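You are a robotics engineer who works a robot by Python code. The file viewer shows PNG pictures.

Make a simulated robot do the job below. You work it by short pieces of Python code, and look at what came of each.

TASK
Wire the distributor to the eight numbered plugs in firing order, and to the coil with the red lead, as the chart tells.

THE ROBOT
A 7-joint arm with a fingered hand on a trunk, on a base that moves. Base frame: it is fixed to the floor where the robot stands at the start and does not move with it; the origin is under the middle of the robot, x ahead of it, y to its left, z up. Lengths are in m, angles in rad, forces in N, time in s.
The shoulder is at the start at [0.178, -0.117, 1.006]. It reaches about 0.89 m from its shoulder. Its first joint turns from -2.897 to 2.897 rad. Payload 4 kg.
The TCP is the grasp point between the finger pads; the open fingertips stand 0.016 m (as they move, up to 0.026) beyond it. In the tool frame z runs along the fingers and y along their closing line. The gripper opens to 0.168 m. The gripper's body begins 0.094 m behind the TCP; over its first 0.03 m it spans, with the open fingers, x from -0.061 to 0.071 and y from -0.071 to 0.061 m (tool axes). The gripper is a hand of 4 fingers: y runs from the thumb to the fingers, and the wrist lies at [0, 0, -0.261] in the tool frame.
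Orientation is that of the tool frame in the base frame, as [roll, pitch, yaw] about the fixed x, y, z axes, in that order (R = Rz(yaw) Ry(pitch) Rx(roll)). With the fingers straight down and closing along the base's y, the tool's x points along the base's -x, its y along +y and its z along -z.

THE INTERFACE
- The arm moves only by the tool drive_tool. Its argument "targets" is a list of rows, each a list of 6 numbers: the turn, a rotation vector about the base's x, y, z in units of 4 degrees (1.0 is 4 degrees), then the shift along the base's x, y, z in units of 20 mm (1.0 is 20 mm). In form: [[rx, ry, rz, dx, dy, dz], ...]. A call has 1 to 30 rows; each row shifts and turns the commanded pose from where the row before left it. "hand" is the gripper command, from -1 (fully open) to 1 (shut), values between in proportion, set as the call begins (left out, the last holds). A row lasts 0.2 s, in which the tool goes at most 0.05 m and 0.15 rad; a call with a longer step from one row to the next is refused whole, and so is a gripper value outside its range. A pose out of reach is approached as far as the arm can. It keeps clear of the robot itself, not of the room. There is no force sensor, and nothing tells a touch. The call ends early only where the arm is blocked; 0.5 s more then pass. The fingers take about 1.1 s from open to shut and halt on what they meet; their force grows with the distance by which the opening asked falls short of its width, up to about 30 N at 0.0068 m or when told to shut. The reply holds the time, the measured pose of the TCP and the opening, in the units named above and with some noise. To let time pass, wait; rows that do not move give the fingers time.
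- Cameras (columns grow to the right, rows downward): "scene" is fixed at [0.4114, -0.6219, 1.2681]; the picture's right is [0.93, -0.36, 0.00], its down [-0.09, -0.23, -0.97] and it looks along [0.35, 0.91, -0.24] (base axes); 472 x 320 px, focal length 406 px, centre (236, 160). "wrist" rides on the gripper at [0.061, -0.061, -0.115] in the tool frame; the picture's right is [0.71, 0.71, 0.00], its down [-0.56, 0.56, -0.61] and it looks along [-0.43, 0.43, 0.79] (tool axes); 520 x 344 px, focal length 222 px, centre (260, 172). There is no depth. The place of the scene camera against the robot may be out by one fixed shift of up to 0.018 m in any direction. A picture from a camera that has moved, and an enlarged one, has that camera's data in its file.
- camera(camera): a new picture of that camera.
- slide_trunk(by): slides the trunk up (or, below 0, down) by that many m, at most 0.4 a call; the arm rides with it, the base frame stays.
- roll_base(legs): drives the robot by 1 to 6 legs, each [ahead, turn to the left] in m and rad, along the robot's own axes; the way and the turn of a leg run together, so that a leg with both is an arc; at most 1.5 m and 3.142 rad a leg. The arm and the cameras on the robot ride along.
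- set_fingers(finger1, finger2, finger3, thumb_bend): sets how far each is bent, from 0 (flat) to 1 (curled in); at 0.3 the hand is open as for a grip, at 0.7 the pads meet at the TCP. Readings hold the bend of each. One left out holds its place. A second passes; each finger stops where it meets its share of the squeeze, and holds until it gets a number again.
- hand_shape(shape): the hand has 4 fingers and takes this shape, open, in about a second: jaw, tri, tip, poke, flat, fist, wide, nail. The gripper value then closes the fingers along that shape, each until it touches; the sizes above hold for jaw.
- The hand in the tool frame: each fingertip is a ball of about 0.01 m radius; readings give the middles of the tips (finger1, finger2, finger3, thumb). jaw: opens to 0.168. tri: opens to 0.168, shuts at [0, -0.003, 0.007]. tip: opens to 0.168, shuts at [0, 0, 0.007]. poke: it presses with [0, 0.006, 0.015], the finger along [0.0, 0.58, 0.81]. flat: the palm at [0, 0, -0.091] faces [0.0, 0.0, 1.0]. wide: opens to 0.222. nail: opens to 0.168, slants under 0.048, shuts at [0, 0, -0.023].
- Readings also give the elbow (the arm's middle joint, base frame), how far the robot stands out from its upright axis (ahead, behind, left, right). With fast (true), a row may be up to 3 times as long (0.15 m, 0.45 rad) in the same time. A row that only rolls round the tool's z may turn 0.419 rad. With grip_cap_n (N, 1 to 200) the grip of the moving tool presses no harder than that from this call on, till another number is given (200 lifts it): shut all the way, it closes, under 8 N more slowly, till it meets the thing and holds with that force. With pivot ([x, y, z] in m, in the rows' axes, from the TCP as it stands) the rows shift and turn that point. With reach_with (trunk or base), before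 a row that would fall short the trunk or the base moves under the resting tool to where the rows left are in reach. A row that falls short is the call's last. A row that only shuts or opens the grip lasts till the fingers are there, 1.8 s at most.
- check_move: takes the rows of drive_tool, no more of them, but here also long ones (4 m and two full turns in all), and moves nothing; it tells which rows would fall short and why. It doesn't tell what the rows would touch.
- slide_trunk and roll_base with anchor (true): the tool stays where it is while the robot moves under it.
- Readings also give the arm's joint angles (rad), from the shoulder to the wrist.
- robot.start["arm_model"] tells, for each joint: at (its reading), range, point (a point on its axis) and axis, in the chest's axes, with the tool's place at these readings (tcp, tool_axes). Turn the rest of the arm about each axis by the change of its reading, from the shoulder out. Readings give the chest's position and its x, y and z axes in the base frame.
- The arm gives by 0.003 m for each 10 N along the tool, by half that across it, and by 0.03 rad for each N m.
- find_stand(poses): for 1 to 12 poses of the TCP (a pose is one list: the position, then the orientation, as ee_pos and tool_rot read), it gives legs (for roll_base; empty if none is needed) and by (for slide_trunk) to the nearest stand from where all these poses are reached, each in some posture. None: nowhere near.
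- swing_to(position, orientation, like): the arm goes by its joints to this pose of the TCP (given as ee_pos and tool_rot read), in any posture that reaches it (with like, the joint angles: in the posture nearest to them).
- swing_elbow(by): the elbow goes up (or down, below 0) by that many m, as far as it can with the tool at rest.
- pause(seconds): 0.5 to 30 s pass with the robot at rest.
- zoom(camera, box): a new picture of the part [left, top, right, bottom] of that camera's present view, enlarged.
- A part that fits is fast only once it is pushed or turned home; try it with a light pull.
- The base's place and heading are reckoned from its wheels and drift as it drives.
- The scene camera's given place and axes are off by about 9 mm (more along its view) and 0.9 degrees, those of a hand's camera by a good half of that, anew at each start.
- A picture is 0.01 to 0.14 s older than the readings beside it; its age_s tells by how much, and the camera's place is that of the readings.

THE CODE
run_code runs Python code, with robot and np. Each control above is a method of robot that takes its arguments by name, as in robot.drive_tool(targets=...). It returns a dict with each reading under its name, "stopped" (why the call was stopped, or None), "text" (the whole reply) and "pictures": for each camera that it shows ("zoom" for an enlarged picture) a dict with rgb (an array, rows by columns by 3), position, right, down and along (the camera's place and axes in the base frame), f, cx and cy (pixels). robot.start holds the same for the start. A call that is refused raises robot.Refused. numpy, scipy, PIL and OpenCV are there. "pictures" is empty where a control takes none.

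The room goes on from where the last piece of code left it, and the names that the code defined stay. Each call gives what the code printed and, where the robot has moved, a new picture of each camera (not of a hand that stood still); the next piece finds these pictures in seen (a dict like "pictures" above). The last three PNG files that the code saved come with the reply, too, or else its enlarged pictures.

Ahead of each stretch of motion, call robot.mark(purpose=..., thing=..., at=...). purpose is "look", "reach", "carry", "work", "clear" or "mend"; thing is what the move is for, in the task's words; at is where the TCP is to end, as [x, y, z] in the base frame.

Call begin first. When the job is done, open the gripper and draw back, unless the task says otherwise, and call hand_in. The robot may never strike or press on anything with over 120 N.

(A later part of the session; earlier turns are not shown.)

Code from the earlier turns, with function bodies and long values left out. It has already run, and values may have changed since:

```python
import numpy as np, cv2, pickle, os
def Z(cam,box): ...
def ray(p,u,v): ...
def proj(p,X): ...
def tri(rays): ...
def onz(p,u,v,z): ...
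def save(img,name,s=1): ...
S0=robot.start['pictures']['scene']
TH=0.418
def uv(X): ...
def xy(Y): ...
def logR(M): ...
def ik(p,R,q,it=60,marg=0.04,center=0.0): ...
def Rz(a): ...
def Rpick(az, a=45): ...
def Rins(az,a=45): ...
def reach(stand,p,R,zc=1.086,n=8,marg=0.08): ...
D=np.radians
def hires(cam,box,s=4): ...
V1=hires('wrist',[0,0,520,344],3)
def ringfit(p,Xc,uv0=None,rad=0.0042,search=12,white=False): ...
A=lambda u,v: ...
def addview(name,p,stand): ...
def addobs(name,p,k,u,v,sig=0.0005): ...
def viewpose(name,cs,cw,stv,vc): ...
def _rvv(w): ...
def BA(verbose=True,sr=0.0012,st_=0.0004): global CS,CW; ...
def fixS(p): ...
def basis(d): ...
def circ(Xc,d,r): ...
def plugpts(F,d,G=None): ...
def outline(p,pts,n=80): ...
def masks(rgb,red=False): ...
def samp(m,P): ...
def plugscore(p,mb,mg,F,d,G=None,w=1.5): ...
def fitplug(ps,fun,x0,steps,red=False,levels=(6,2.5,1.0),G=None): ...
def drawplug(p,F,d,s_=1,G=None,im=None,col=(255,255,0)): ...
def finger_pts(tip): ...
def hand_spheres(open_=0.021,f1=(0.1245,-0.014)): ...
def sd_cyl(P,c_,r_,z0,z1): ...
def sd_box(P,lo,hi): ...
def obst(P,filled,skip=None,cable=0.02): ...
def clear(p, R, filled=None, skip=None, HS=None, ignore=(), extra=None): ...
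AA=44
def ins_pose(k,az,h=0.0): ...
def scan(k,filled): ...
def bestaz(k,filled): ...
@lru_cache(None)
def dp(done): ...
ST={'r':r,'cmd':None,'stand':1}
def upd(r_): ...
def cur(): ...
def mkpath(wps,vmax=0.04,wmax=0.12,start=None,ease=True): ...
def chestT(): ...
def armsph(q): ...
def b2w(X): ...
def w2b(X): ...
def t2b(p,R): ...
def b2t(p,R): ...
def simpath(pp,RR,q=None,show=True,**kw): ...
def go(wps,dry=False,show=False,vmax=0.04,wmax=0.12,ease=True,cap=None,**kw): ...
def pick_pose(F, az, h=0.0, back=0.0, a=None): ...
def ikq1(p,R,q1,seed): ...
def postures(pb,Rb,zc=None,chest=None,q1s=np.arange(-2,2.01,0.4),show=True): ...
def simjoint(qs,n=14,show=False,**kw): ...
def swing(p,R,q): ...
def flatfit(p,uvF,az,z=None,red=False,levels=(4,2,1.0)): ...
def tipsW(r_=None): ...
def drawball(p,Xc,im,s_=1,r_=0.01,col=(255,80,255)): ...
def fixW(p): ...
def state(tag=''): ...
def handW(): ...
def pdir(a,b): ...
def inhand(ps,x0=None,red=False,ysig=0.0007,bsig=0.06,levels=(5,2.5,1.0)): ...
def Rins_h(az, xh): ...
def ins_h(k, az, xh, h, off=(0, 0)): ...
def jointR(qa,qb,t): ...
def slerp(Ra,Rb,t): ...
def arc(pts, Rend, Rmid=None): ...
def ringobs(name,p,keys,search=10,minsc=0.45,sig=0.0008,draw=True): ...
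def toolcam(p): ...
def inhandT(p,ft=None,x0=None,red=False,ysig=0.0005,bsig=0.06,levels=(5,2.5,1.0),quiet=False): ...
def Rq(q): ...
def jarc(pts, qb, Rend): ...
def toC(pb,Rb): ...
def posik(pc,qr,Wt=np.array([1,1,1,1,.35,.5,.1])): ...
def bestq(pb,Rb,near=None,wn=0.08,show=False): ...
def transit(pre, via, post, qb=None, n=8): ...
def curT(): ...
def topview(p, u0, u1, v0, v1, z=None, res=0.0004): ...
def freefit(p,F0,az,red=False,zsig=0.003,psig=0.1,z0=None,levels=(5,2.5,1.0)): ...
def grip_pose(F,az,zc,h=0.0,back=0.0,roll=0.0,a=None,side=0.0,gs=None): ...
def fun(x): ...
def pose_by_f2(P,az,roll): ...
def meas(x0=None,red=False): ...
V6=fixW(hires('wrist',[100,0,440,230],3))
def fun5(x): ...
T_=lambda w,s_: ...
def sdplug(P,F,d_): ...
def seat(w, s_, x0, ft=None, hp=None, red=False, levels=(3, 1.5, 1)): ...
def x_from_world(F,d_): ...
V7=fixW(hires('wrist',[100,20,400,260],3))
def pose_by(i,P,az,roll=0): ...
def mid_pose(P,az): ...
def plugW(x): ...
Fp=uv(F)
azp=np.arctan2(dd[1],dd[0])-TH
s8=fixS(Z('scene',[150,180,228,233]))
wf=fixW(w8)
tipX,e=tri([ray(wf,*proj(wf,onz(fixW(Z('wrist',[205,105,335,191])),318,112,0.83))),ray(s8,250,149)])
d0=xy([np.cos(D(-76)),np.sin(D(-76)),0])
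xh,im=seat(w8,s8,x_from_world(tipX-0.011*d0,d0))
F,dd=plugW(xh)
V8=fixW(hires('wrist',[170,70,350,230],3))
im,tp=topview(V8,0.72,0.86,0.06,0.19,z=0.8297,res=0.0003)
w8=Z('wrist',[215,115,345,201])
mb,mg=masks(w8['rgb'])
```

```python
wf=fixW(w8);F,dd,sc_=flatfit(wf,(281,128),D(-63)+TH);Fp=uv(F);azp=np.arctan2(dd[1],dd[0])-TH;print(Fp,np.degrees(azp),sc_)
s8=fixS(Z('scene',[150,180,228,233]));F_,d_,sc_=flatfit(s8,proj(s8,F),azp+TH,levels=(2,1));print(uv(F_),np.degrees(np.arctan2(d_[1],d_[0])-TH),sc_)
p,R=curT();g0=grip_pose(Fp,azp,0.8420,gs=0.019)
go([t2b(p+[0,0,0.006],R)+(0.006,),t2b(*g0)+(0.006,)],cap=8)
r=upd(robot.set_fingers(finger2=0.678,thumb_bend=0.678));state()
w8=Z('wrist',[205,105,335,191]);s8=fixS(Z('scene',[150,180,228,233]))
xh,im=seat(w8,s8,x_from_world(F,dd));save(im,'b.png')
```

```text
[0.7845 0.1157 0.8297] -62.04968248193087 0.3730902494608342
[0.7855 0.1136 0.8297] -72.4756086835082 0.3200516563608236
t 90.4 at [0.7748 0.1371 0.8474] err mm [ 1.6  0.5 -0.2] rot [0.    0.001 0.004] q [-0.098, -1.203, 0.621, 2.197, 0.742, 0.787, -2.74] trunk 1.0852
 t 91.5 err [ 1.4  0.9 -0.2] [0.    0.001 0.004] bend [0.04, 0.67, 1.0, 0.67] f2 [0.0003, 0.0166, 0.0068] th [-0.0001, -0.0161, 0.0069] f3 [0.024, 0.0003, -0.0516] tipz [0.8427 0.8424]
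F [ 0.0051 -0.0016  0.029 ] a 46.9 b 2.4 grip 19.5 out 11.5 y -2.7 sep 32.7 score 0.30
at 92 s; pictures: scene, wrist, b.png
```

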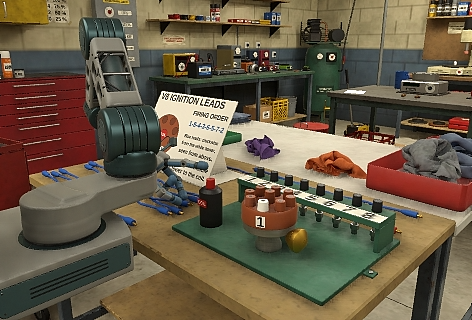

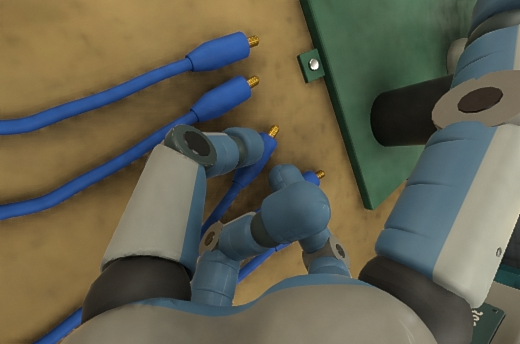

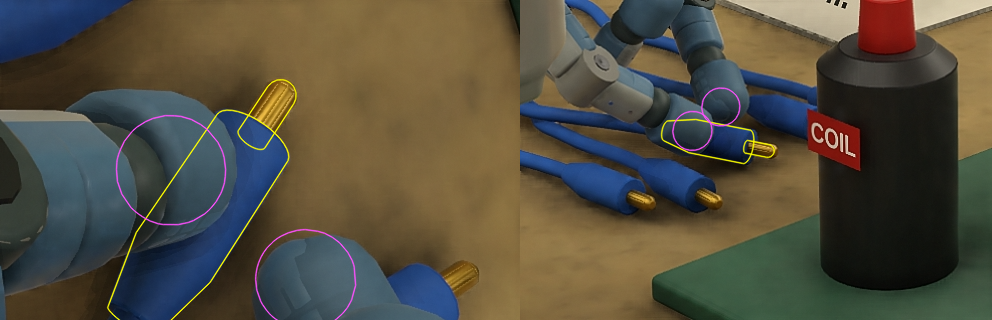

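```python
p,R=ST['cmd'];p1=p-0.0015*R[:,1]
go([(p1+[0,0,-0.004],R,0.006),(p1+[0,0,-0.0125],R,0.005)]);state()
r=upd(robot.set_fingers(finger2=0.71,thumb_bend=0.71));state()
F,dd=xy(Fp),xy([np.cos(azp),np.sin(azp),0])
w8=Z('wrist',[205,105,335,191]);s8=fixS(Z('scene',[150,180,228,233]))
xh,im=seat(w8,s8,x_from_world(F,dd));save(im,'b.png')
```

```text
t 92.8 at [0.7733 0.1393 0.836 ] err mm [-1.5  0.7  0.9] rot [0.    0.001 0.002] q [-0.101, -1.194, 0.661, 2.183, 0.724, 0.764, -2.717] trunk 1.0852
 t 92.8 err [-1.5  0.7  0.9] [0.    0.001 0.002] bend [0.04, 0.67, 1.0, 0.67] f2 [-0.0004, 0.0161, 0.0064] th [-0.0001, -0.0161, 0.0069] f3 [0.024, 0.0003, -0.0516] tipz [0.8311 0.831 ]
 t 94.2 err [-2.8  0.9  2.7] [ 0.004 -0.004  0.005] bend [0.04, 0.66, 1.0, 0.7] f2 [0.0007, 0.0171, 0.0087] th [0.0002, -0.0142, 0.0087] f3 [0.024, 0.0003, -0.0516] tipz [0.8319 0.8318]
F [0.0142 0.0002 0.0259] a 45.4 b 4.6 grip 21.8 out 2.3 y -3.0 sep 31.3 score 0.31
at 94 s; pictures: scene, wrist, b.png
```

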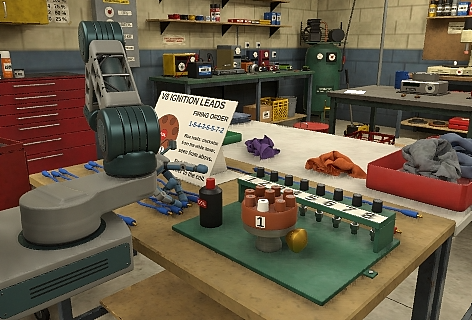

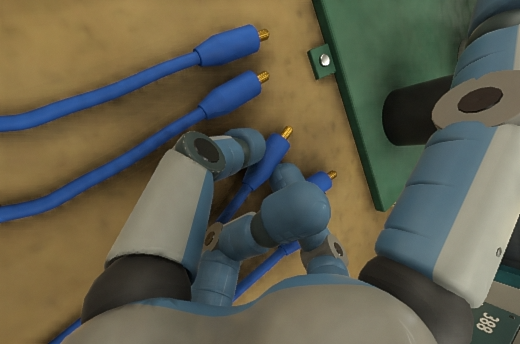

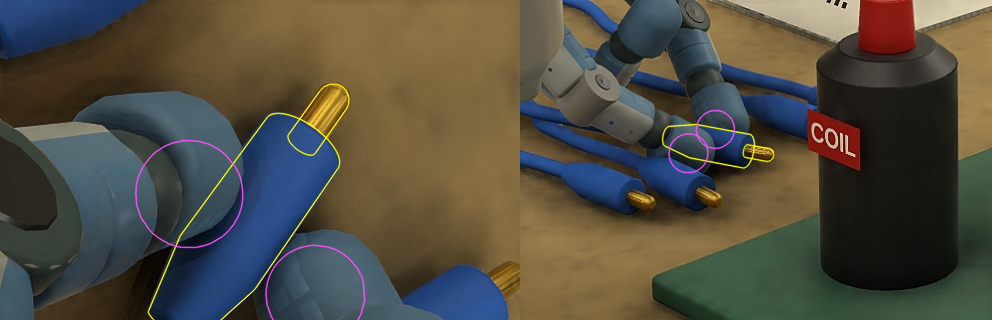

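```python
robot.mark(purpose='carry',thing='first blue lead to the distributor',at=t2b(*ins_pose('T5',45))[0].tolist())
def snap(sbox=None,wbox=(205,105,335,191)):
    w=fixW(Z('wrist',wbox));hp=handW();ft=np.array(ST['r']['fingertips'])
    if sbox is None:
        u,v=proj(fixS(S0),hp[0]+hp[1]@[0.008,0,0.018]);sbox=[np.clip(u-39,0,394),np.clip(v-26,0,267)];sbox+=[sbox[0]+78,sbox[1]+53]
    return dict(w=w,s=fixS(Z('scene',sbox)),hp=hp,ft=ft,t=ST['r']['t'])
def seat2(sn,x0,**k): return seat(sn['w'],sn['s'],x0,ft=sn['ft'],hp=sn['hp'],**k)
p,R=ST['cmd'];go([(p+[0,0,0.012],R,0.007),(p+[0,0,0.055],R,0.02)]);state();sn1=snap()
x1,im1=seat2(sn1,xh);save(im1,'b.png')
```

```text
t 95.8 at [0.774  0.1384 0.8914] err mm [-0.5  0.2  1.3] rot [0.003 0.002 0.001] q [-0.119, -1.189, 0.48, 2.22, 0.824, 0.874, -2.85] trunk 1.0851
 t 95.8 err [-0.5  0.2  1.3] [0.003 0.002 0.001] bend [0.04, 0.66, 1.0, 0.7] f2 [0.0005, 0.0176, 0.008] th [0.0002, -0.0142, 0.0087] f3 [0.024, 0.0003, -0.0516] tipz [0.886  0.8853]
F [0.013  0.0011 0.0245] a 39.7 b 4.6 grip 19.9 out 4.4 y -2.2 sep 31.8 score 0.28
at 96 s; pictures: scene, wrist, b.png
```

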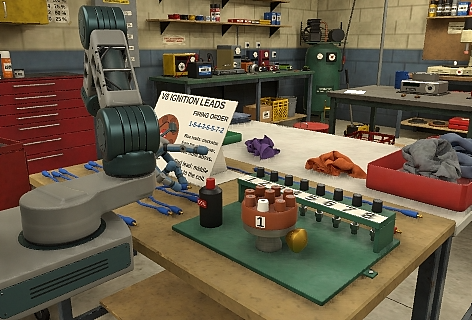

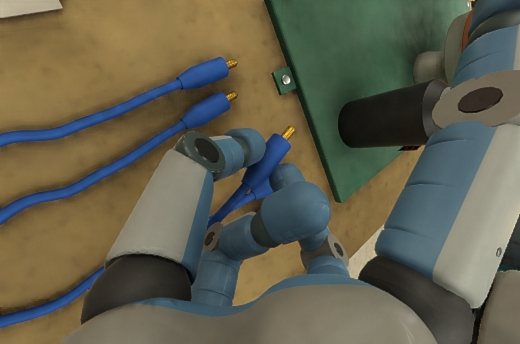

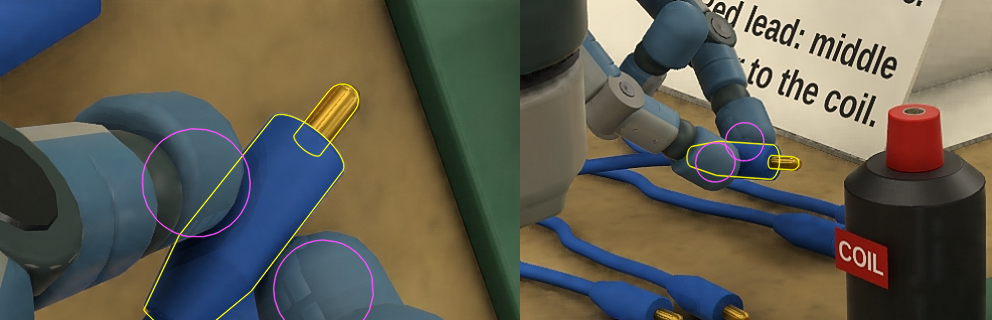

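```python
upd(robot.pause(seconds=1.5));state();sn2=snap()
x2_,im2=seat2(sn2,x1)
a1=cv2.cvtColor(sn1['w']['rgb'],cv2.COLOR_RGB2GRAY);a2=cv2.cvtColor(sn2['w']['rgb'],cv2.COLOR_RGB2GRAY);b1=cv2.cvtColor(sn1['s']['rgb'],cv2.COLOR_RGB2GRAY);b2=cv2.cvtColor(sn2['s']['rgb'],cv2.COLOR_RGB2GRAY)
save(np.hstack([np.dstack([a1,a2,a2])[:320],cv2.resize(np.dstack([b1,b2,b2])[80:240,120:356],None,fx=2,fy=2)]),'a.png')
```

```text
t 97.3 err [-0.6  0.4  0.9] [ 0.    -0.     0.004] bend [0.04, 0.66, 1.0, 0.7] f2 [0.0005, 0.0176, 0.008] th [0.0002, -0.0142, 0.0087] f3 [0.024, 0.0003, -0.0516] tipz [0.8856 0.8849]
F [0.0139 0.0025 0.0248] a 39.8 b 4.7 grip 20.9 out 4.0 y -0.9 sep 31.8 score 0.28
at 97 s; pictures: scene, wrist, a.png
```

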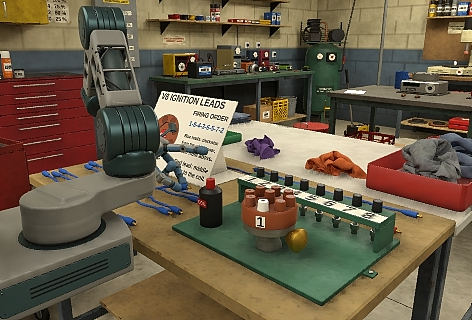

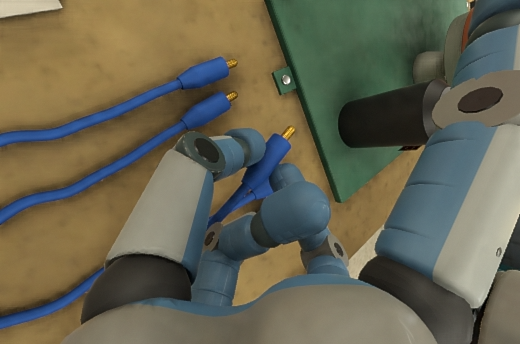

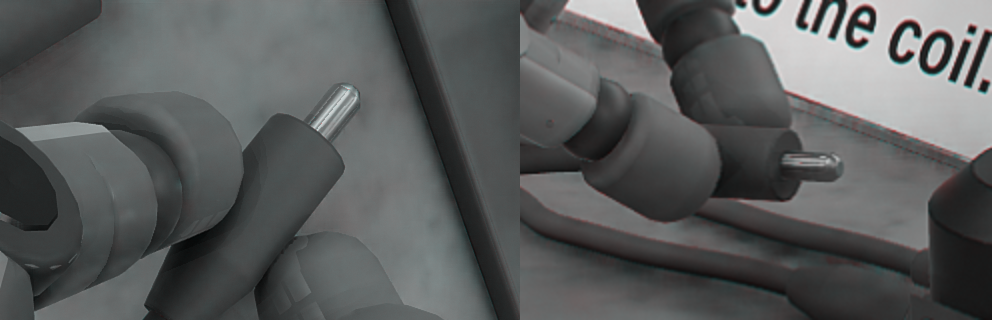

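```python
xg=np.array([0.0135,0.002,0.0245,D(40),D(4.5)])
hov=ins_h('T5',45,xg,0.045);p,R=curT()
qb=bestq(*t2b(*ins_h('T5',45,xg,0.0)),wn=0.02,show=True);print(qb)
W5=transit([],[(0.775,0.10,1.0),(0.785,-0.03,1.08)],[(hov[0]+[0,0.01,0.06],hov[1]),hov+(0.025,)],qb=qb,n=10)
go(W5,dry=True,show=True)
for w in W5: pt,Rt=b2t(*w[:2]);print(pt,'pin',(Rt@pdir(xg[3],xg[4])).round(2),'z',Rt[:,2].round(2))
```

```text
[-0.    1.56  0.63  1.68 -1.45  0.94 -2.74] margin 0.02
[ 0.2   1.34  0.5   1.9  -1.33  0.91 -2.88] margin 0.12
[ 0.4   1.1   0.39  2.07 -1.24  0.86 -2.96] margin 0.05
[ 0.6   0.83  0.31  2.19 -1.18  0.8  -2.98] margin 0.02
[ 0.8   0.54  0.26  2.26 -1.14  0.72 -2.96] margin 0.04
[ 1.    0.22  0.24  2.28 -1.1   0.63 -2.91] margin 0.09
[ 1.2  -0.11  0.25  2.26 -1.07  0.55 -2.84] margin 0.17
[ 1.4  -0.42  0.29  2.18 -1.04  0.49 -2.75] margin 0.25
[ 1.6  -0.72  0.35  2.07 -1.02  0.45 -2.67] margin 0.34
[ 1.8  -0.99  0.44  1.93 -1.01  0.44 -2.58] margin 0.42
[ 2.   -1.23  0.54  1.76 -1.02  0.45 -2.5 ] margin 0.45
[ 2.2  -1.44  0.66  1.55 -1.05  0.49 -2.4 ] margin 0.42
[ 2.4  -1.64  0.8   1.29 -1.11  0.55 -2.29] margin 0.36
[ 2.     -1.2262  0.5387  1.7552 -1.0167  0.4522 -2.496 ]
0 [-0.12 -1.18  0.49  2.22  0.83  0.87 -2.85] 0.0 (0.0502, 'table', 'f2')
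4 [ 0.08 -1.2   0.07  2.28  0.63  0.94 -2.78] 0.0 (0.072, 'coil', 'f1')
8 [ 0.4  -1.14 -0.36  2.32  0.2   0.98 -2.69] 0.0 (0.0694, 'coil', 'f1')
12 [ 0.93 -0.93 -0.46  2.26 -0.47  0.91 -2.49] 0.0 (0.0788, 'T3', 'f1')
16 [ 1.36 -0.68 -0.13  2.1  -1.02  0.71 -2.35] 0.0 (0.0512, 'T7', 'f1')
20 [ 1.49 -0.55  0.2   2.03 -1.15  0.58 -2.48] 0.0 (0.0299, 'T7', 'f1')
21 [ 1.49 -0.56  0.23  2.06 -1.11  0.55 -2.55] 0.0 (0.0253, 'cap', 'f1')
n 21 ikerr 0.0003 worst (0.0253, 'cap', 'f1', 21) q [ 1.49 -0.56  0.23  2.06 -1.11  0.55 -2.55]
every row is in reach
fingertips at the last pose, as now bent (base frame): [[0.794, 0.022, 0.945], [0.806, 0.122, 1.025], [0.799, 0.059, 1.047], [0.836, 0.111, 1.027]]
[0.7741 0.1282 0.9398] pin [ 0.25 -0.93 -0.27] z [ 0.22 -0.36 -0.91]
[0.7746 0.1107 0.9822] pin [ 0.18 -0.84 -0.52] z [ 0.19 -0.12 -0.97]
[0.7756 0.0874 1.0156] pin [ 0.15 -0.73 -0.66] z [ 0.22  0.05 -0.98]
[0.7785 0.0508 1.0464] pin [ 0.12 -0.64 -0.76] z [ 0.27  0.18 -0.95]
[0.7823 0.0064 1.0703] pin [ 0.08 -0.56 -0.83] z [ 0.33  0.25 -0.91]
[ 0.7855 -0.0376  1.0808] pin [ 0.03 -0.48 -0.88] z [ 0.38  0.3  -0.88]
[ 0.788  -0.0812  1.085 ] pin [-0.01 -0.38 -0.92] z [ 0.42  0.35 -0.84]
[ 0.7904 -0.1265  1.0881] pin [-0.04 -0.26 -0.96] z [ 0.46  0.4  -0.79]
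[ 0.7925 -0.1738  1.09  ] pin [-0.04 -0.13 -0.99] z [ 0.52  0.46 -0.72]
[ 0.7945 -0.2228  1.0907] pin [ 0.  0. -1.] z [ 0.58  0.51 -0.64]
[ 0.7945 -0.2328  1.0307] pin [ 0.  0. -1.] z [ 0.58  0.51 -0.64]
at 97 s; pictures: scene, wrist
```

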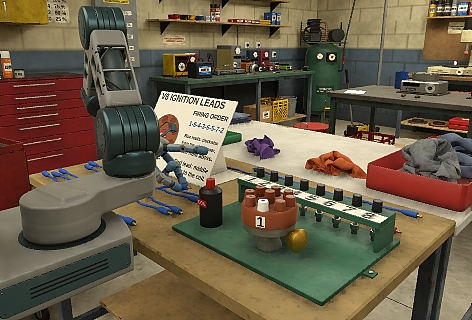

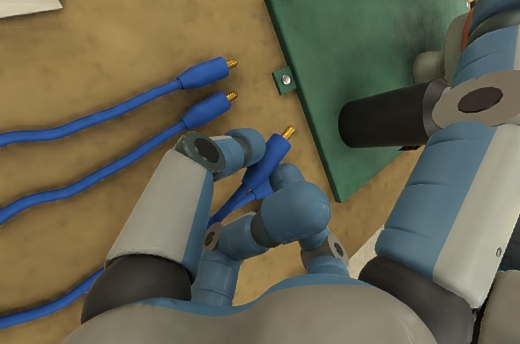

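```python
go(W5[:3],vmax=0.03,wmax=0.1);state();sn3=snap()
x3,im3=seat2(sn3,x2_,levels=(6,3,1.5,1));save(im3,'a.png')
s9=hires('scene',[90,60,260,230],3);save(s9['rgb'],'b.png')
```

```text
t 99.9 at [0.7756 0.0853 1.0161] err mm [ 0.8 -1.9  0.5] rot [ 0.003 -0.001 -0.003] q [0.405, -1.133, -0.372, 2.323, 0.192, 0.981, -2.691] trunk 1.0851
 t 99.9 err [ 0.8 -1.9  0.5] [ 0.003 -0.001 -0.003] bend [0.04, 0.68, 1.0, 0.7] f2 [-0.0005, 0.0139, 0.0072] th [0.0003, -0.0109, 0.0078] f3 [0.024, 0.0003, -0.0516] tipz [1.006  1.0109]
F [0.0223 0.0084 0.0321] a 42.2 b 16.6 grip 33.7 out 3.0 y -2.7 sep 24.8 score 0.06
at 100 s; pictures: scene, wrist, a.png, b.png
```

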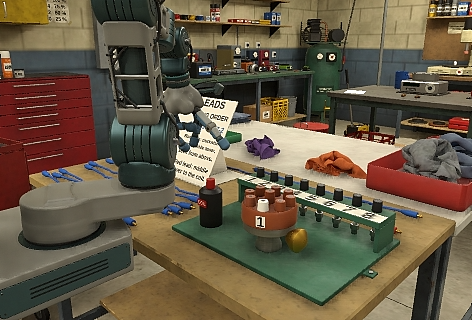

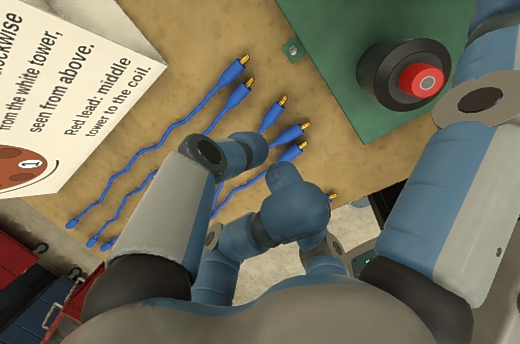

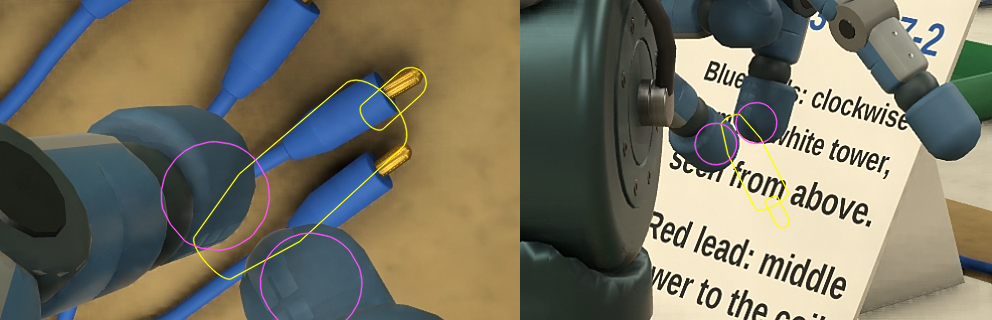

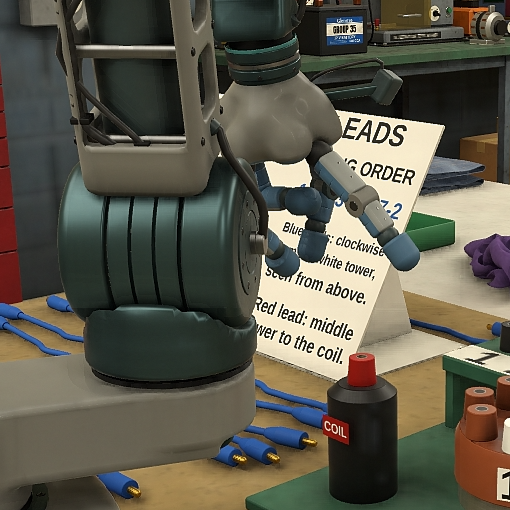

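```python
V9=fixW(hires('wrist',[40,20,360,280],3));im,tp=topview(V9,0.58,0.92,0.03,0.72,z=0.8275,res=0.0007);save(im,'a.png')
s9=fixS(hires('scene',[30,150,230,240],5));im,tp=topview(s9,0.58,0.92,0.03,0.72,z=0.8275,res=0.0007);save(s9['rgb'],'b.png')
```

```text
at 100 s; pictures: a.png, b.png
```

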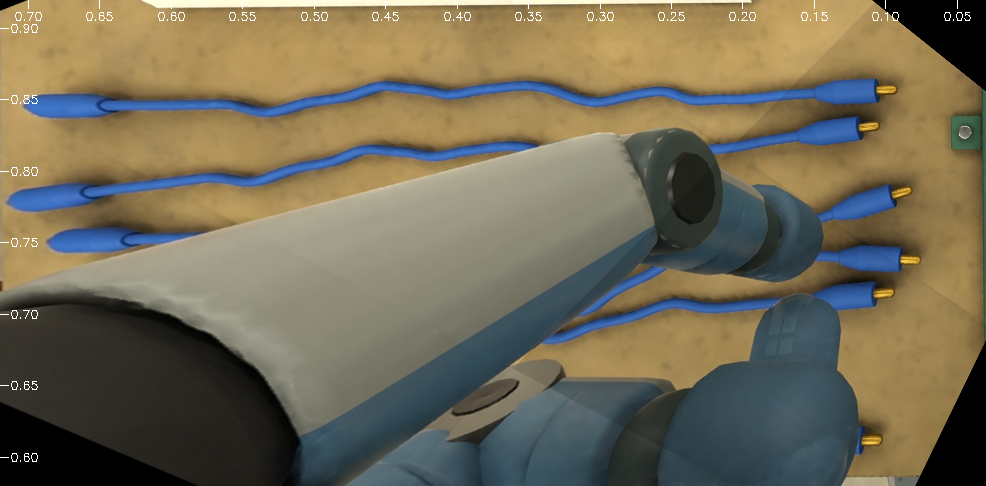

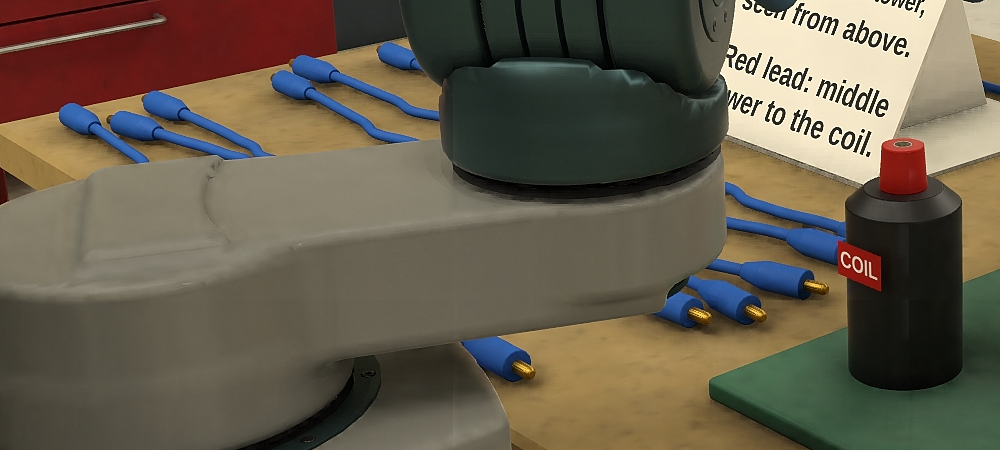

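```python
V1f=fixW(V1)
w9=fixW(Z('wrist',[250,45,337,102]));save(w9['rgb'],'a.png')
X_,e=tri([ray(V1f,864,376),ray(V6,461,88),ray(V7,*proj(V7,onz(V7,(293-100)*3,(68-20)*3,0.83)))]);print('screw',uv(X_),e)
print(uv(onz(V6,416,78,0.8297)),uv(onz(V6,460,141,0.8297)),uv(onz(V6,499,106,0.8297)),uv(onz(V6,460,43,0.8297)))
save(cv2.resize(V6['rgb'][20:160,390:530],None,fx=3,fy=3,interpolation=cv2.INTER_CUBIC),'b.png')
w10=fixW(Z('wrist',[230,80,317,137]));s8=fixS(Z('scene',[150,180,228,233]))
x2,sc_=fitplug([w10,s8],fun5,np.r_[xy([0.783,0.099,0.8297]),D(-75)+TH,0.0],[.002,.002,.001,.05,.03],levels=(5,2.5,1));print(uv(x2[:3]),np.degrees([x2[3]-TH,x2[4]]),sc_)
save(np.hstack([drawplug(w10,*fun5(x2))[:320],drawplug(s8,*fun5(x2))]),'c.png')
```

```text
screw [0.8268 0.0441 0.8274] [np.float64(0.00013234567069007191), np.float64(0.0007421567461300842), np.float64(0.0008675501859464637)]
[0.8372 0.0586 0.8297] [0.8146 0.0574 0.8297] [0.8158 0.0358 0.8297] [0.8381 0.036  0.8297]
[0.7837 0.0951 0.8294] [-72.7283  -0.6766] 0.5171096746698681
at 100 s; pictures: a.png, b.png, c.png
```

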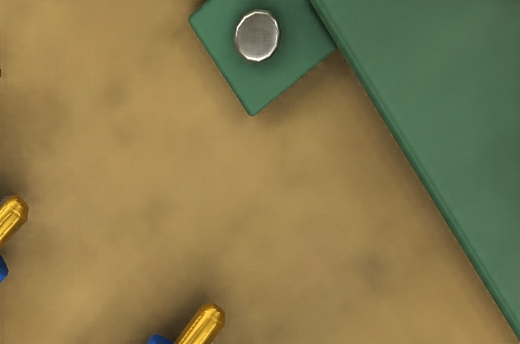

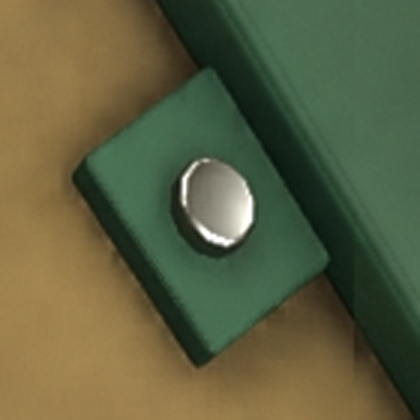

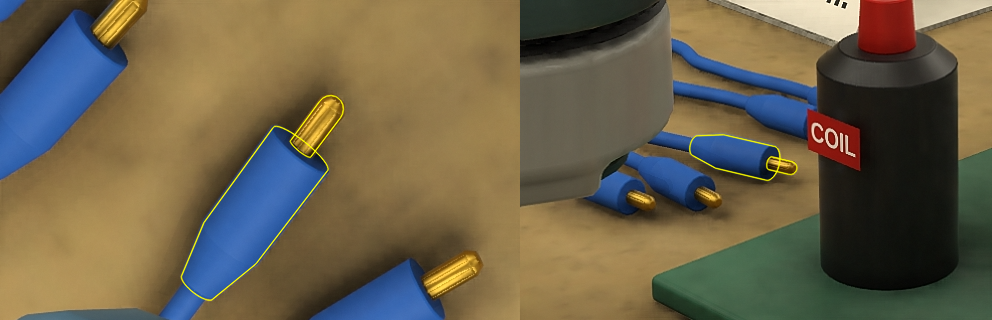

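```python
Fp=uv(x2[:3]);azp=x2[3]-TH
robot.mark(purpose='mend',thing='first blue lead, near plug',at=t2b(*grip_pose(Fp,azp,0.831))[0].tolist())
Wd=[t2b(*grip_pose(Fp,azp,0.90,0,0.01)),t2b(*grip_pose(Fp,azp,0.848,gs=0.019))+(0.02,)]
go(Wd,cap=30);upd(robot.set_fingers(finger2=0.68,thumb_bend=0.68));state();sn=snap()
xh,im=seat2(sn,x_from_world(*fun5(x2)));save(im,'a.png')
```

```text
t 102.7 at [0.7769 0.1188 0.8532] err mm [ 0.2  0.5 -0.4] rot [ 0.001 -0.004 -0.002] q [-0.098, -1.089, 0.628, 2.147, 0.742, 0.867, -2.704] trunk 1.0851
 t 103.5 err [ 0.1  0.5 -0.2] [ 0.003 -0.002  0.002] bend [0.04, 0.68, 1.0, 0.69] f2 [-0.0005, 0.0139, 0.0072] th [-0.001, -0.0134, 0.0069] f3 [0.024, 0.0003, -0.0516] tipz [0.8478 0.8478]
F [0.002  0.0014 0.0346] a 44.4 b 0.1 grip 21.2 out 17.7 y 1.1 sep 27.3 score 0.38
at 104 s; pictures: scene, wrist, a.png
```

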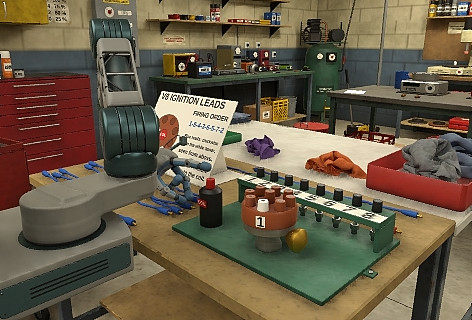

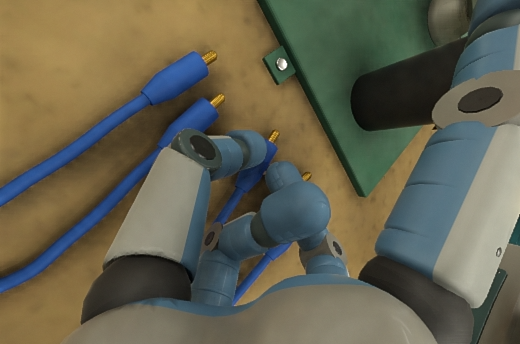

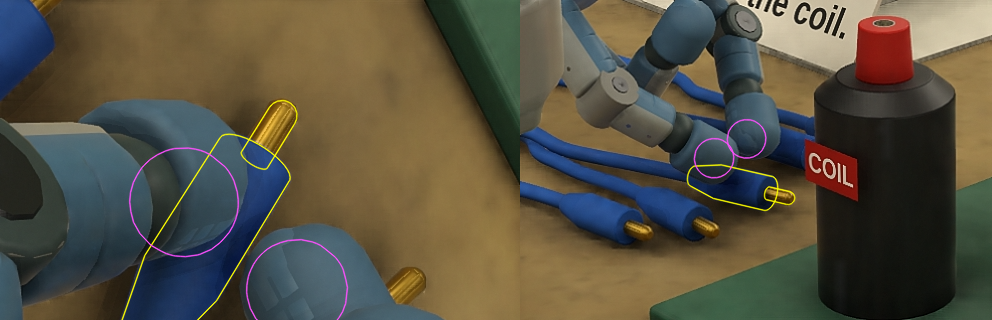

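```python
upd(robot.set_fingers(finger2=0.672,thumb_bend=0.672));state()
p,R=ST['cmd'];p1=p+0.0005*R[:,1]+0.001*(R@pdir(D(AA),0))
go([(p1+[0,0,-0.010],R,0.008),(p1+[0,0,-0.0195],R,0.005)],cap=8);state();sn=snap()
xh,im=seat2(sn,x_from_world(*fun5(x2)));save(im,'a.png')
```

```text
t 104.4 err [ 0.1  0.5 -0.2] [ 0.003 -0.002  0.002] bend [0.04, 0.67, 1.0, 0.67] f2 [-0.0004, 0.0159, 0.0069] th [-0.0002, -0.016, 0.0073] f3 [0.024, 0.0003, -0.0516] tipz [0.8481 0.8481]
t 105.9 at [0.7761 0.1178 0.8361] err mm [-0.4  0.4  2. ] rot [-0.005  0.004 -0.002] q [-0.061, -1.124, 0.686, 2.115, 0.716, 0.853, -2.679] trunk 1.085
 t 105.9 err [-0.4  0.4  2. ] [-0.005  0.004 -0.002] bend [0.04, 0.67, 1.0, 0.67] f2 [-0.0001, 0.015, 0.0057] th [-0.0002, -0.016, 0.0073] f3 [0.024, 0.0003, -0.0516] tipz [0.832  0.8306]
F [ 0.0127 -0.0011  0.0217] a 44.9 b 0.2 grip 19.8 out 1.7 y -0.7 sep 31.0 score 0.32
at 106 s; pictures: scene, wrist, a.png
```

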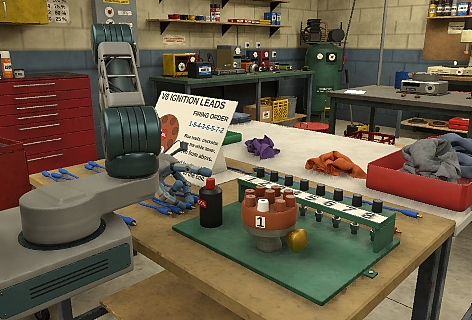

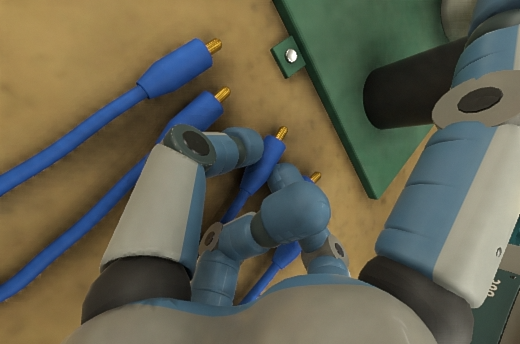

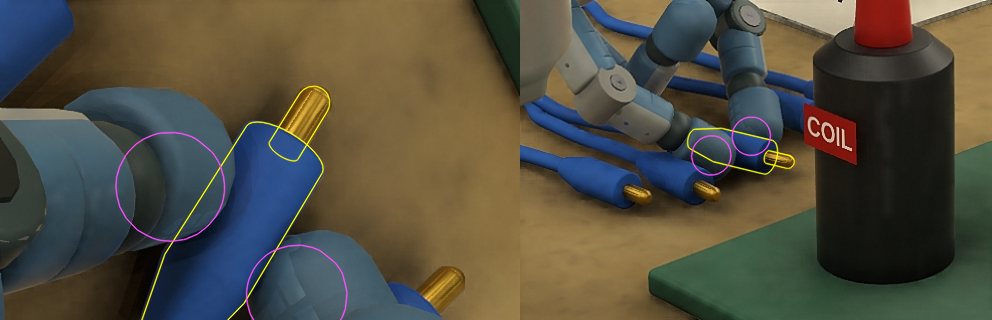

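```python
upd(robot.set_fingers(finger2=0.70,thumb_bend=0.70));state()
p,R=ST['cmd'];go([(p+[0,0,0.008],R,0.005),(p+[0,0,0.028],R,0.012)],cap=14);state();sn=snap()
xh,im=seat2(sn,xh);save(im,'a.png')
wv=fixW(Z('wrist',[160,60,290,146]));F5,d5,sc_=flatfit(wv,proj(wv,xy([0.828,0.120,0.8297])),D(-82)+TH,levels=(5,2.5,1));print(uv(F5),uv(d5),sc_)
save(drawplug(wv,F5,d5),'b.png')
```

```text
t 107.0 err [-0.8  0.7  4.5] [-0.002  0.001 -0.   ] bend [0.04, 0.67, 1.0, 0.69] f2 [-0.0008, 0.0154, 0.0065] th [0.0002, -0.0158, 0.0083] f3 [0.024, 0.0003, -0.0516] tipz [0.8334 0.8327]
t 108.4 at [0.7762 0.1186 0.8629] err mm [-0.7  1.2  0.8] rot [ 0.004 -0.001 -0.   ] q [-0.07, -1.127, 0.6, 2.142, 0.761, 0.895, -2.723] trunk 1.0849
 t 108.4 err [-0.7  1.2  0.8] [ 0.004 -0.001 -0.   ] bend [0.04, 0.62, 1.0, 0.73] f2 [0.0002, 0.0247, 0.0101] th [0.0007, -0.0031, 0.0044] f3 [0.024, 0.0003, -0.0516] tipz [0.8557 0.8602]
F [0.0101 0.0042 0.0222] a 40.2 b -11.5 grip 18.0 out 5.1 y -3.0 sep 28.4 score 0.26
[0.8302 0.1186 0.8297] [ 0.1349 -0.9909  0.    ] 0.2815955310545409
at 108 s; pictures: scene, wrist, a.png, b.png
```

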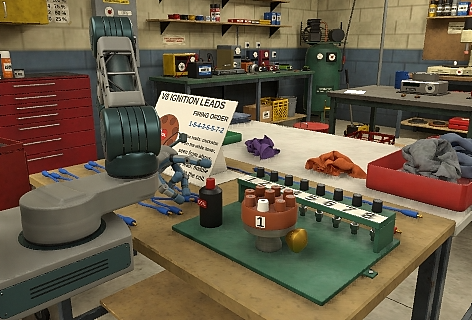

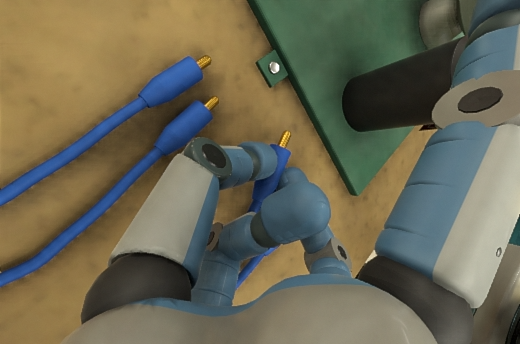

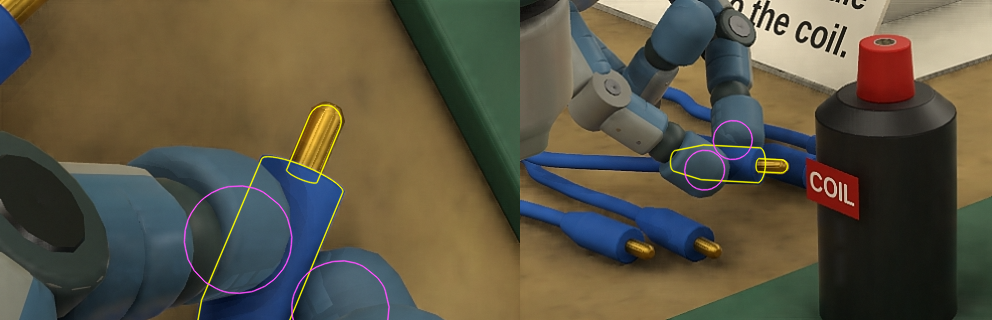

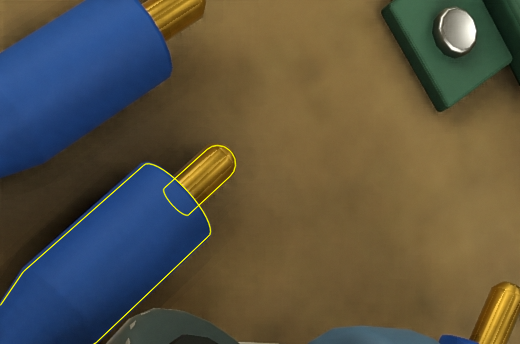

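```python
p,R=ST['cmd'];go([(p+[0,0,-0.021]-0.007*R[:,1],R,0.01)],cap=30);state()
upd(robot.set_fingers(thumb_bend=0.66));state()
upd(robot.set_fingers(finger2=0.66));state();sn=snap()
xh,im=seat2(sn,np.array([0.012,0.004,0.024,D(44),D(-5)]),levels=(6,3,1.5,1));save(im,'a.png');F,dd=plugW(xh);print(uv(F),uv(dd))
```

```text
t 109.7 at [0.7823 0.1188 0.8418] err mm [-0.4 -0.8  0.7] rot [ 0.003 -0.004 -0.002] q [-0.072, -1.103, 0.681, 2.105, 0.74, 0.853, -2.705] trunk 1.085
 t 109.7 err [-0.4 -0.8  0.7] [ 0.003 -0.004 -0.002] bend [0.04, 0.64, 1.0, 0.7] f2 [0.0005, 0.0208, 0.0087] th [-0.0003, -0.0094, 0.0062] f3 [0.024, 0.0003, -0.0516] tipz [0.8358 0.8372]
 t 110.7 err [-0.5 -0.6  0.6] [ 0.002 -0.004 -0.001] bend [0.04, 0.64, 1.0, 0.66] f2 [-0.0002, 0.0197, 0.0086] th [-0.0005, -0.0181, 0.0071] f3 [0.024, 0.0003, -0.0516] tipz [0.8353 0.8363]
 t 111.6 err [-0.5 -0.7  0.6] [ 0.002 -0.004 -0.001] bend [0.04, 0.66, 1.0, 0.66] f2 [0.0001, 0.0184, 0.0066] th [-0.0005, -0.0181, 0.0071] f3 [0.024, 0.0003, -0.0516] tipz [0.837  0.8363]
F [ 0.0075 -0.0023  0.0246] a 46.4 b -3.9 grip 18.3 out 6.7 y -1.2 sep 36.5 score 0.32
[0.7911 0.0981 0.8292] [ 0.3606 -0.9318 -0.0407]
at 112 s; pictures: scene, wrist, a.png
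```

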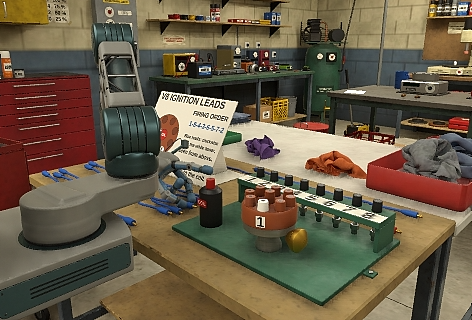

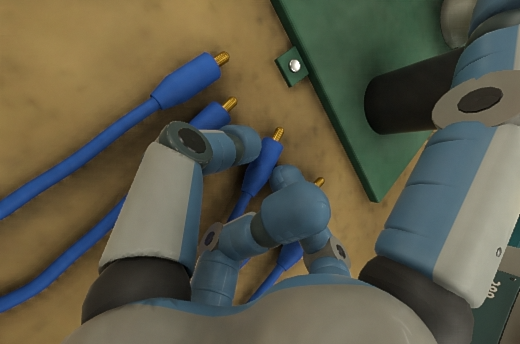

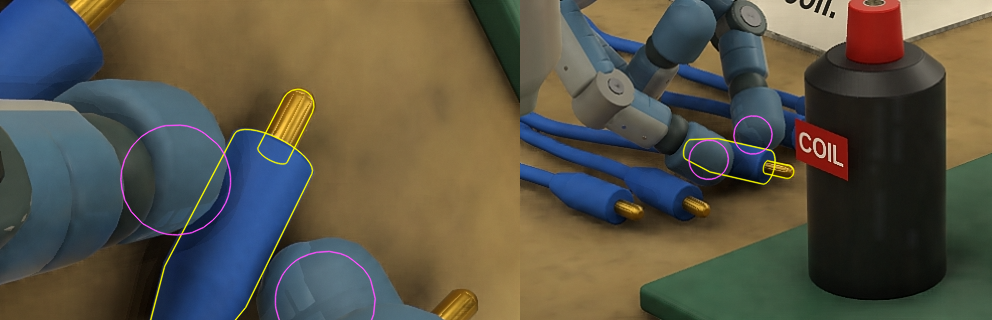

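```python
Fp=uv(F);azp=np.arctan2(dd[1],dd[0])-TH
upd(robot.set_fingers(finger2=0.674,thumb_bend=0.676));state()
go([t2b(*grip_pose(Fp,azp,0.8295,gs=0.019))+(0.005,)]);state()
upd(robot.set_fingers(finger2=0.71));state()
p,R=ST['cmd'];go([(p+[0,0,0.008],R,0.005),(p+[0,0,0.028],R,0.012)]);state();sn=snap()
xh,im=seat2(sn,np.array([0.013,0,0.023,D(42),0]));save(im,'a.png')
```

```text
t 112.5 err [-0.5 -0.7  0.7] [ 0.002 -0.004 -0.001] bend [0.04, 0.67, 1.0, 0.67] f2 [0.0005, 0.0156, 0.006] th [-0.0002, -0.0162, 0.0071] f3 [0.024, 0.0003, -0.0516] tipz [0.8378 0.8366]
t 113.4 at [0.7827 0.1221 0.8368] err mm [-0.2  1.3  1.7] rot [ 0.005  0.002 -0.002] q [-0.07, -1.133, 0.677, 2.138, 0.728, 0.805, -2.71] trunk 1.085
 t 113.4 err [-0.2  1.3  1.7] [ 0.005  0.002 -0.002] bend [0.04, 0.66, 1.0, 0.68] f2 [-0.0002, 0.0167, 0.007] th [-0.0002, -0.0162, 0.0071] f3 [0.024, 0.0003, -0.0516] tipz [0.8316 0.8316]
 t 114.8 err [-0.9  1.7  3.6] [-0.002  0.    -0.002] bend [0.04, 0.66, 1.0, 0.69] f2 [-0.0003, 0.0166, 0.01] th [-0.0001, -0.0145, 0.0079] f3 [0.024, 0.0003, -0.0516] tipz [0.8313 0.8329]
t 116.4 at [0.782  0.1212 0.8637] err mm [-0.4  0.2  0.6] rot [-0.     0.001 -0.001] q [-0.079, -1.129, 0.592, 2.157, 0.777, 0.859, -2.777] trunk 1.0849
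 t 116.4 err [-0.4  0.2  0.6] [-0.     0.001 -0.001] bend [0.04, 0.67, 1.0, 0.66] f2 [0.0005, 0.0117, 0.0102] th [0.0005, -0.0192, 0.0075] f3 [0.024, 0.0003, -0.0516] tipz [0.8567 0.8586]
F [ 0.0117 -0.0072  0.0248] a 40.2 b -3.9 grip 19.1 out 4.9 y -2.2 sep 31.0 score 0.27
at 117 s; pictures: scene, wrist, a.png
```

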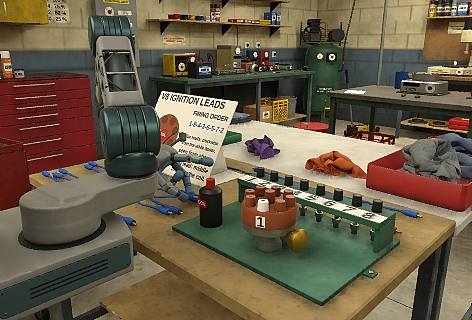

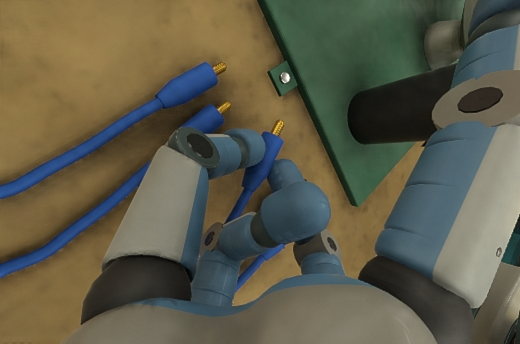

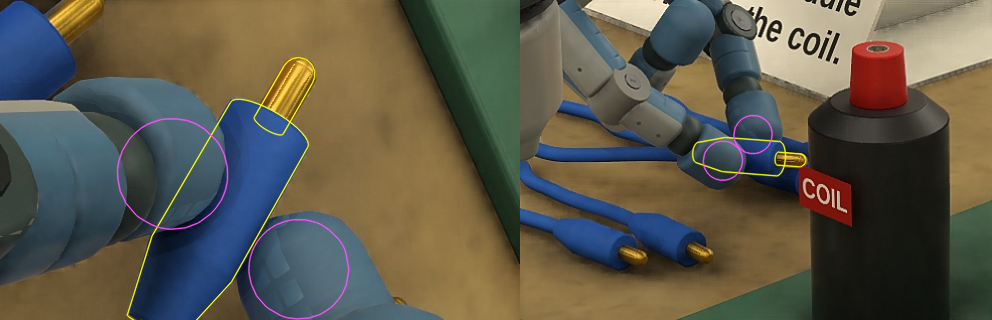

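```python
robot.mark(purpose='work',thing='first blue lead, seat the plug in the pinch',at=xy([0.828,0.136,0.85]).tolist())
Gp=uv(F5-d5*0.014);azq=D(-76)
def pose_pt(P,az,pt=(0,-0.002,0.0075)):
    R=Rpick(az,AA);return t2b(np.array(P)-R@np.array(pt),R)
go([pose_pt([Gp[0],Gp[1],0.859],azq)+(0.02,),pose_pt([Gp[0],Gp[1],0.8490],azq)+(0.006,)]);state();sn=snap()
xh,im=seat2(sn,xh);save(im,'a.png');F,dd=plugW(xh);print(uv(F),uv(dd),uv(F-dd*0.019),Gp)
```

```text
t 118.2 at [0.8256 0.138  0.855 ] err mm [0.  1.1 0.6] rot [ 0.003 -0.007  0.001] q [-0.129, -0.939, 0.742, 1.906, 0.88, 0.913, -2.909] trunk 1.085
 t 118.2 err [0.  1.1 0.6] [ 0.003 -0.007  0.001] bend [0.04, 0.64, 1.0, 0.68] f2 [-0.0001, 0.0182, 0.0139] th [0.0001, -0.0102, 0.0048] f3 [0.024, 0.0003, -0.0516] tipz [0.8448 0.8517]
F [ 0.0115 -0.0051  0.0241] a 42.0 b -18.3 grip 20.3 out 3.1 y -2.7 sep 29.8 score 0.21
[0.8367 0.115  0.8457] [ 0.5343 -0.8445  0.037 ] [0.8265 0.1311 0.845 ] [0.8283 0.1324 0.8297]
at 118 s; pictures: scene, wrist, a.png
```

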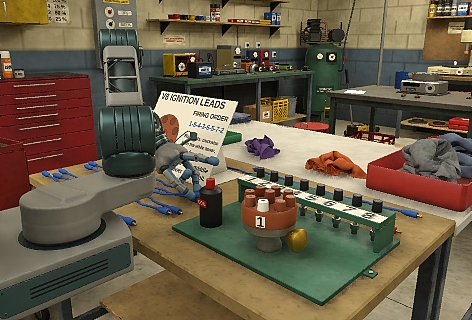

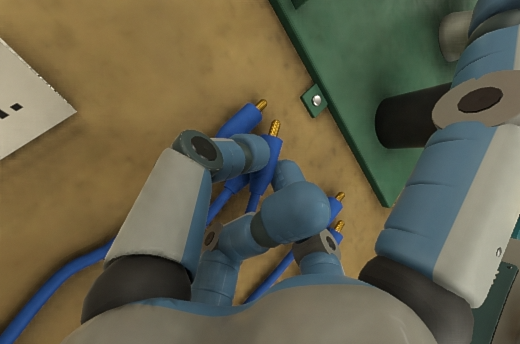

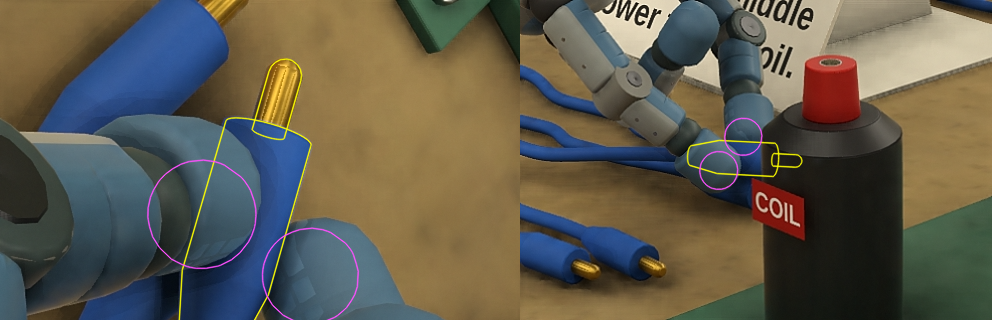

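```python
upd(robot.set_fingers(finger2=0.672,thumb_bend=0.672));state();sn=snap()
xh,im=seat2(sn,np.array([0.0115,-0.004,0.024,D(42),D(-12)]),levels=(5,2.5,1));save(im,'a.png');F,dd=plugW(xh);print(uv(F),uv(dd),uv(F-dd*0.019),Gp)
```

```text
t 119.4 err [0.  1.1 0.1] [ 0.004 -0.005  0.001] bend [0.04, 0.65, 1.0, 0.67] f2 [0.0004, 0.0184, 0.0079] th [0.0003, -0.0159, 0.0067] f3 [0.024, 0.0003, -0.0516] tipz [0.849 0.85 ]
F [ 0.0138 -0.0058  0.0209] a 36.6 b -15.9 grip 20.1 out 2.8 y -1.6 sep 34.3 score 0.23
[0.8372 0.1158 0.8491] [ 0.4972 -0.8584  0.1265] [0.8278 0.1321 0.8467] [0.8283 0.1324 0.8297]
at 120 s; pictures: scene, wrist, a.png
```

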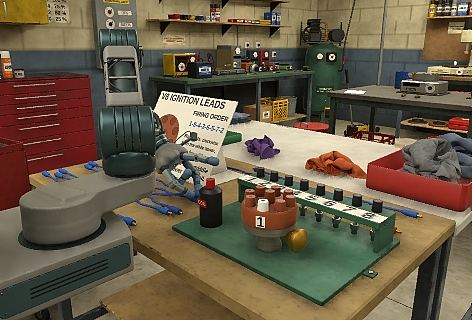

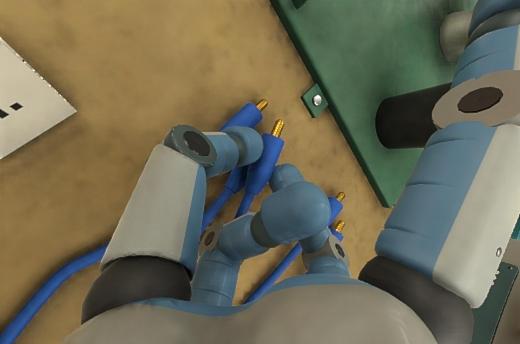

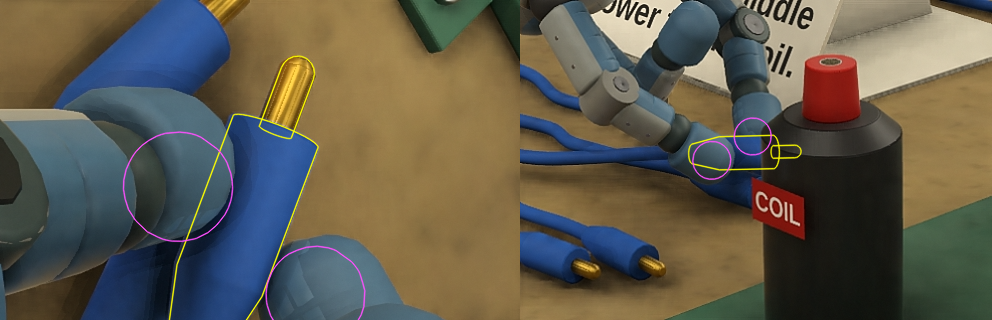

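```python
G_=uv(F-dd*0.019);R=Rpick(D(-62),50);pt=np.array([0,0.0008,0.0073])
go([t2b(np.array([G_[0],G_[1],0.8452])-R@pt,R)+(0.004,)],wmax=0.08,cap=8);state()
upd(robot.set_fingers(finger2=0.70,thumb_bend=0.70));state();sn=snap()
xh,im=seat2(sn,x_from_world(F,dd),levels=(5,2.5,1));save(im,'a.png')
```

```text
t 121.4 at [0.8259 0.1377 0.8511] err mm [-0.1  0.3  1.2] rot [ 0.003 -0.002 -0.001] q [-0.154, -1.044, 0.764, 2.037, 0.922, 0.757, -2.941] trunk 1.085
 t 121.4 err [-0.1  0.3  1.2] [ 0.003 -0.002 -0.001] bend [0.04, 0.66, 1.0, 0.68] f2 [0.0001, 0.017, 0.0062] th [-0.0003, -0.0154, 0.0072] f3 [0.024, 0.0003, -0.0516] tipz [0.8471 0.8463]
 t 122.2 err [0.7 1.1 2. ] [ 0.007 -0.002  0.002] bend [0.04, 0.65, 1.0, 0.7] f2 [0.0002, 0.0192, 0.0093] th [0.0002, -0.0129, 0.0082] f3 [0.024, 0.0003, -0.0516] tipz [0.8459 0.8468]
F [ 0.0114 -0.0012  0.0231] a 49.5 b -7.9 grip 18.6 out 0.8 y -1.8 sep 32.1 score 0.19
at 122 s; pictures: scene, wrist, a.png
```

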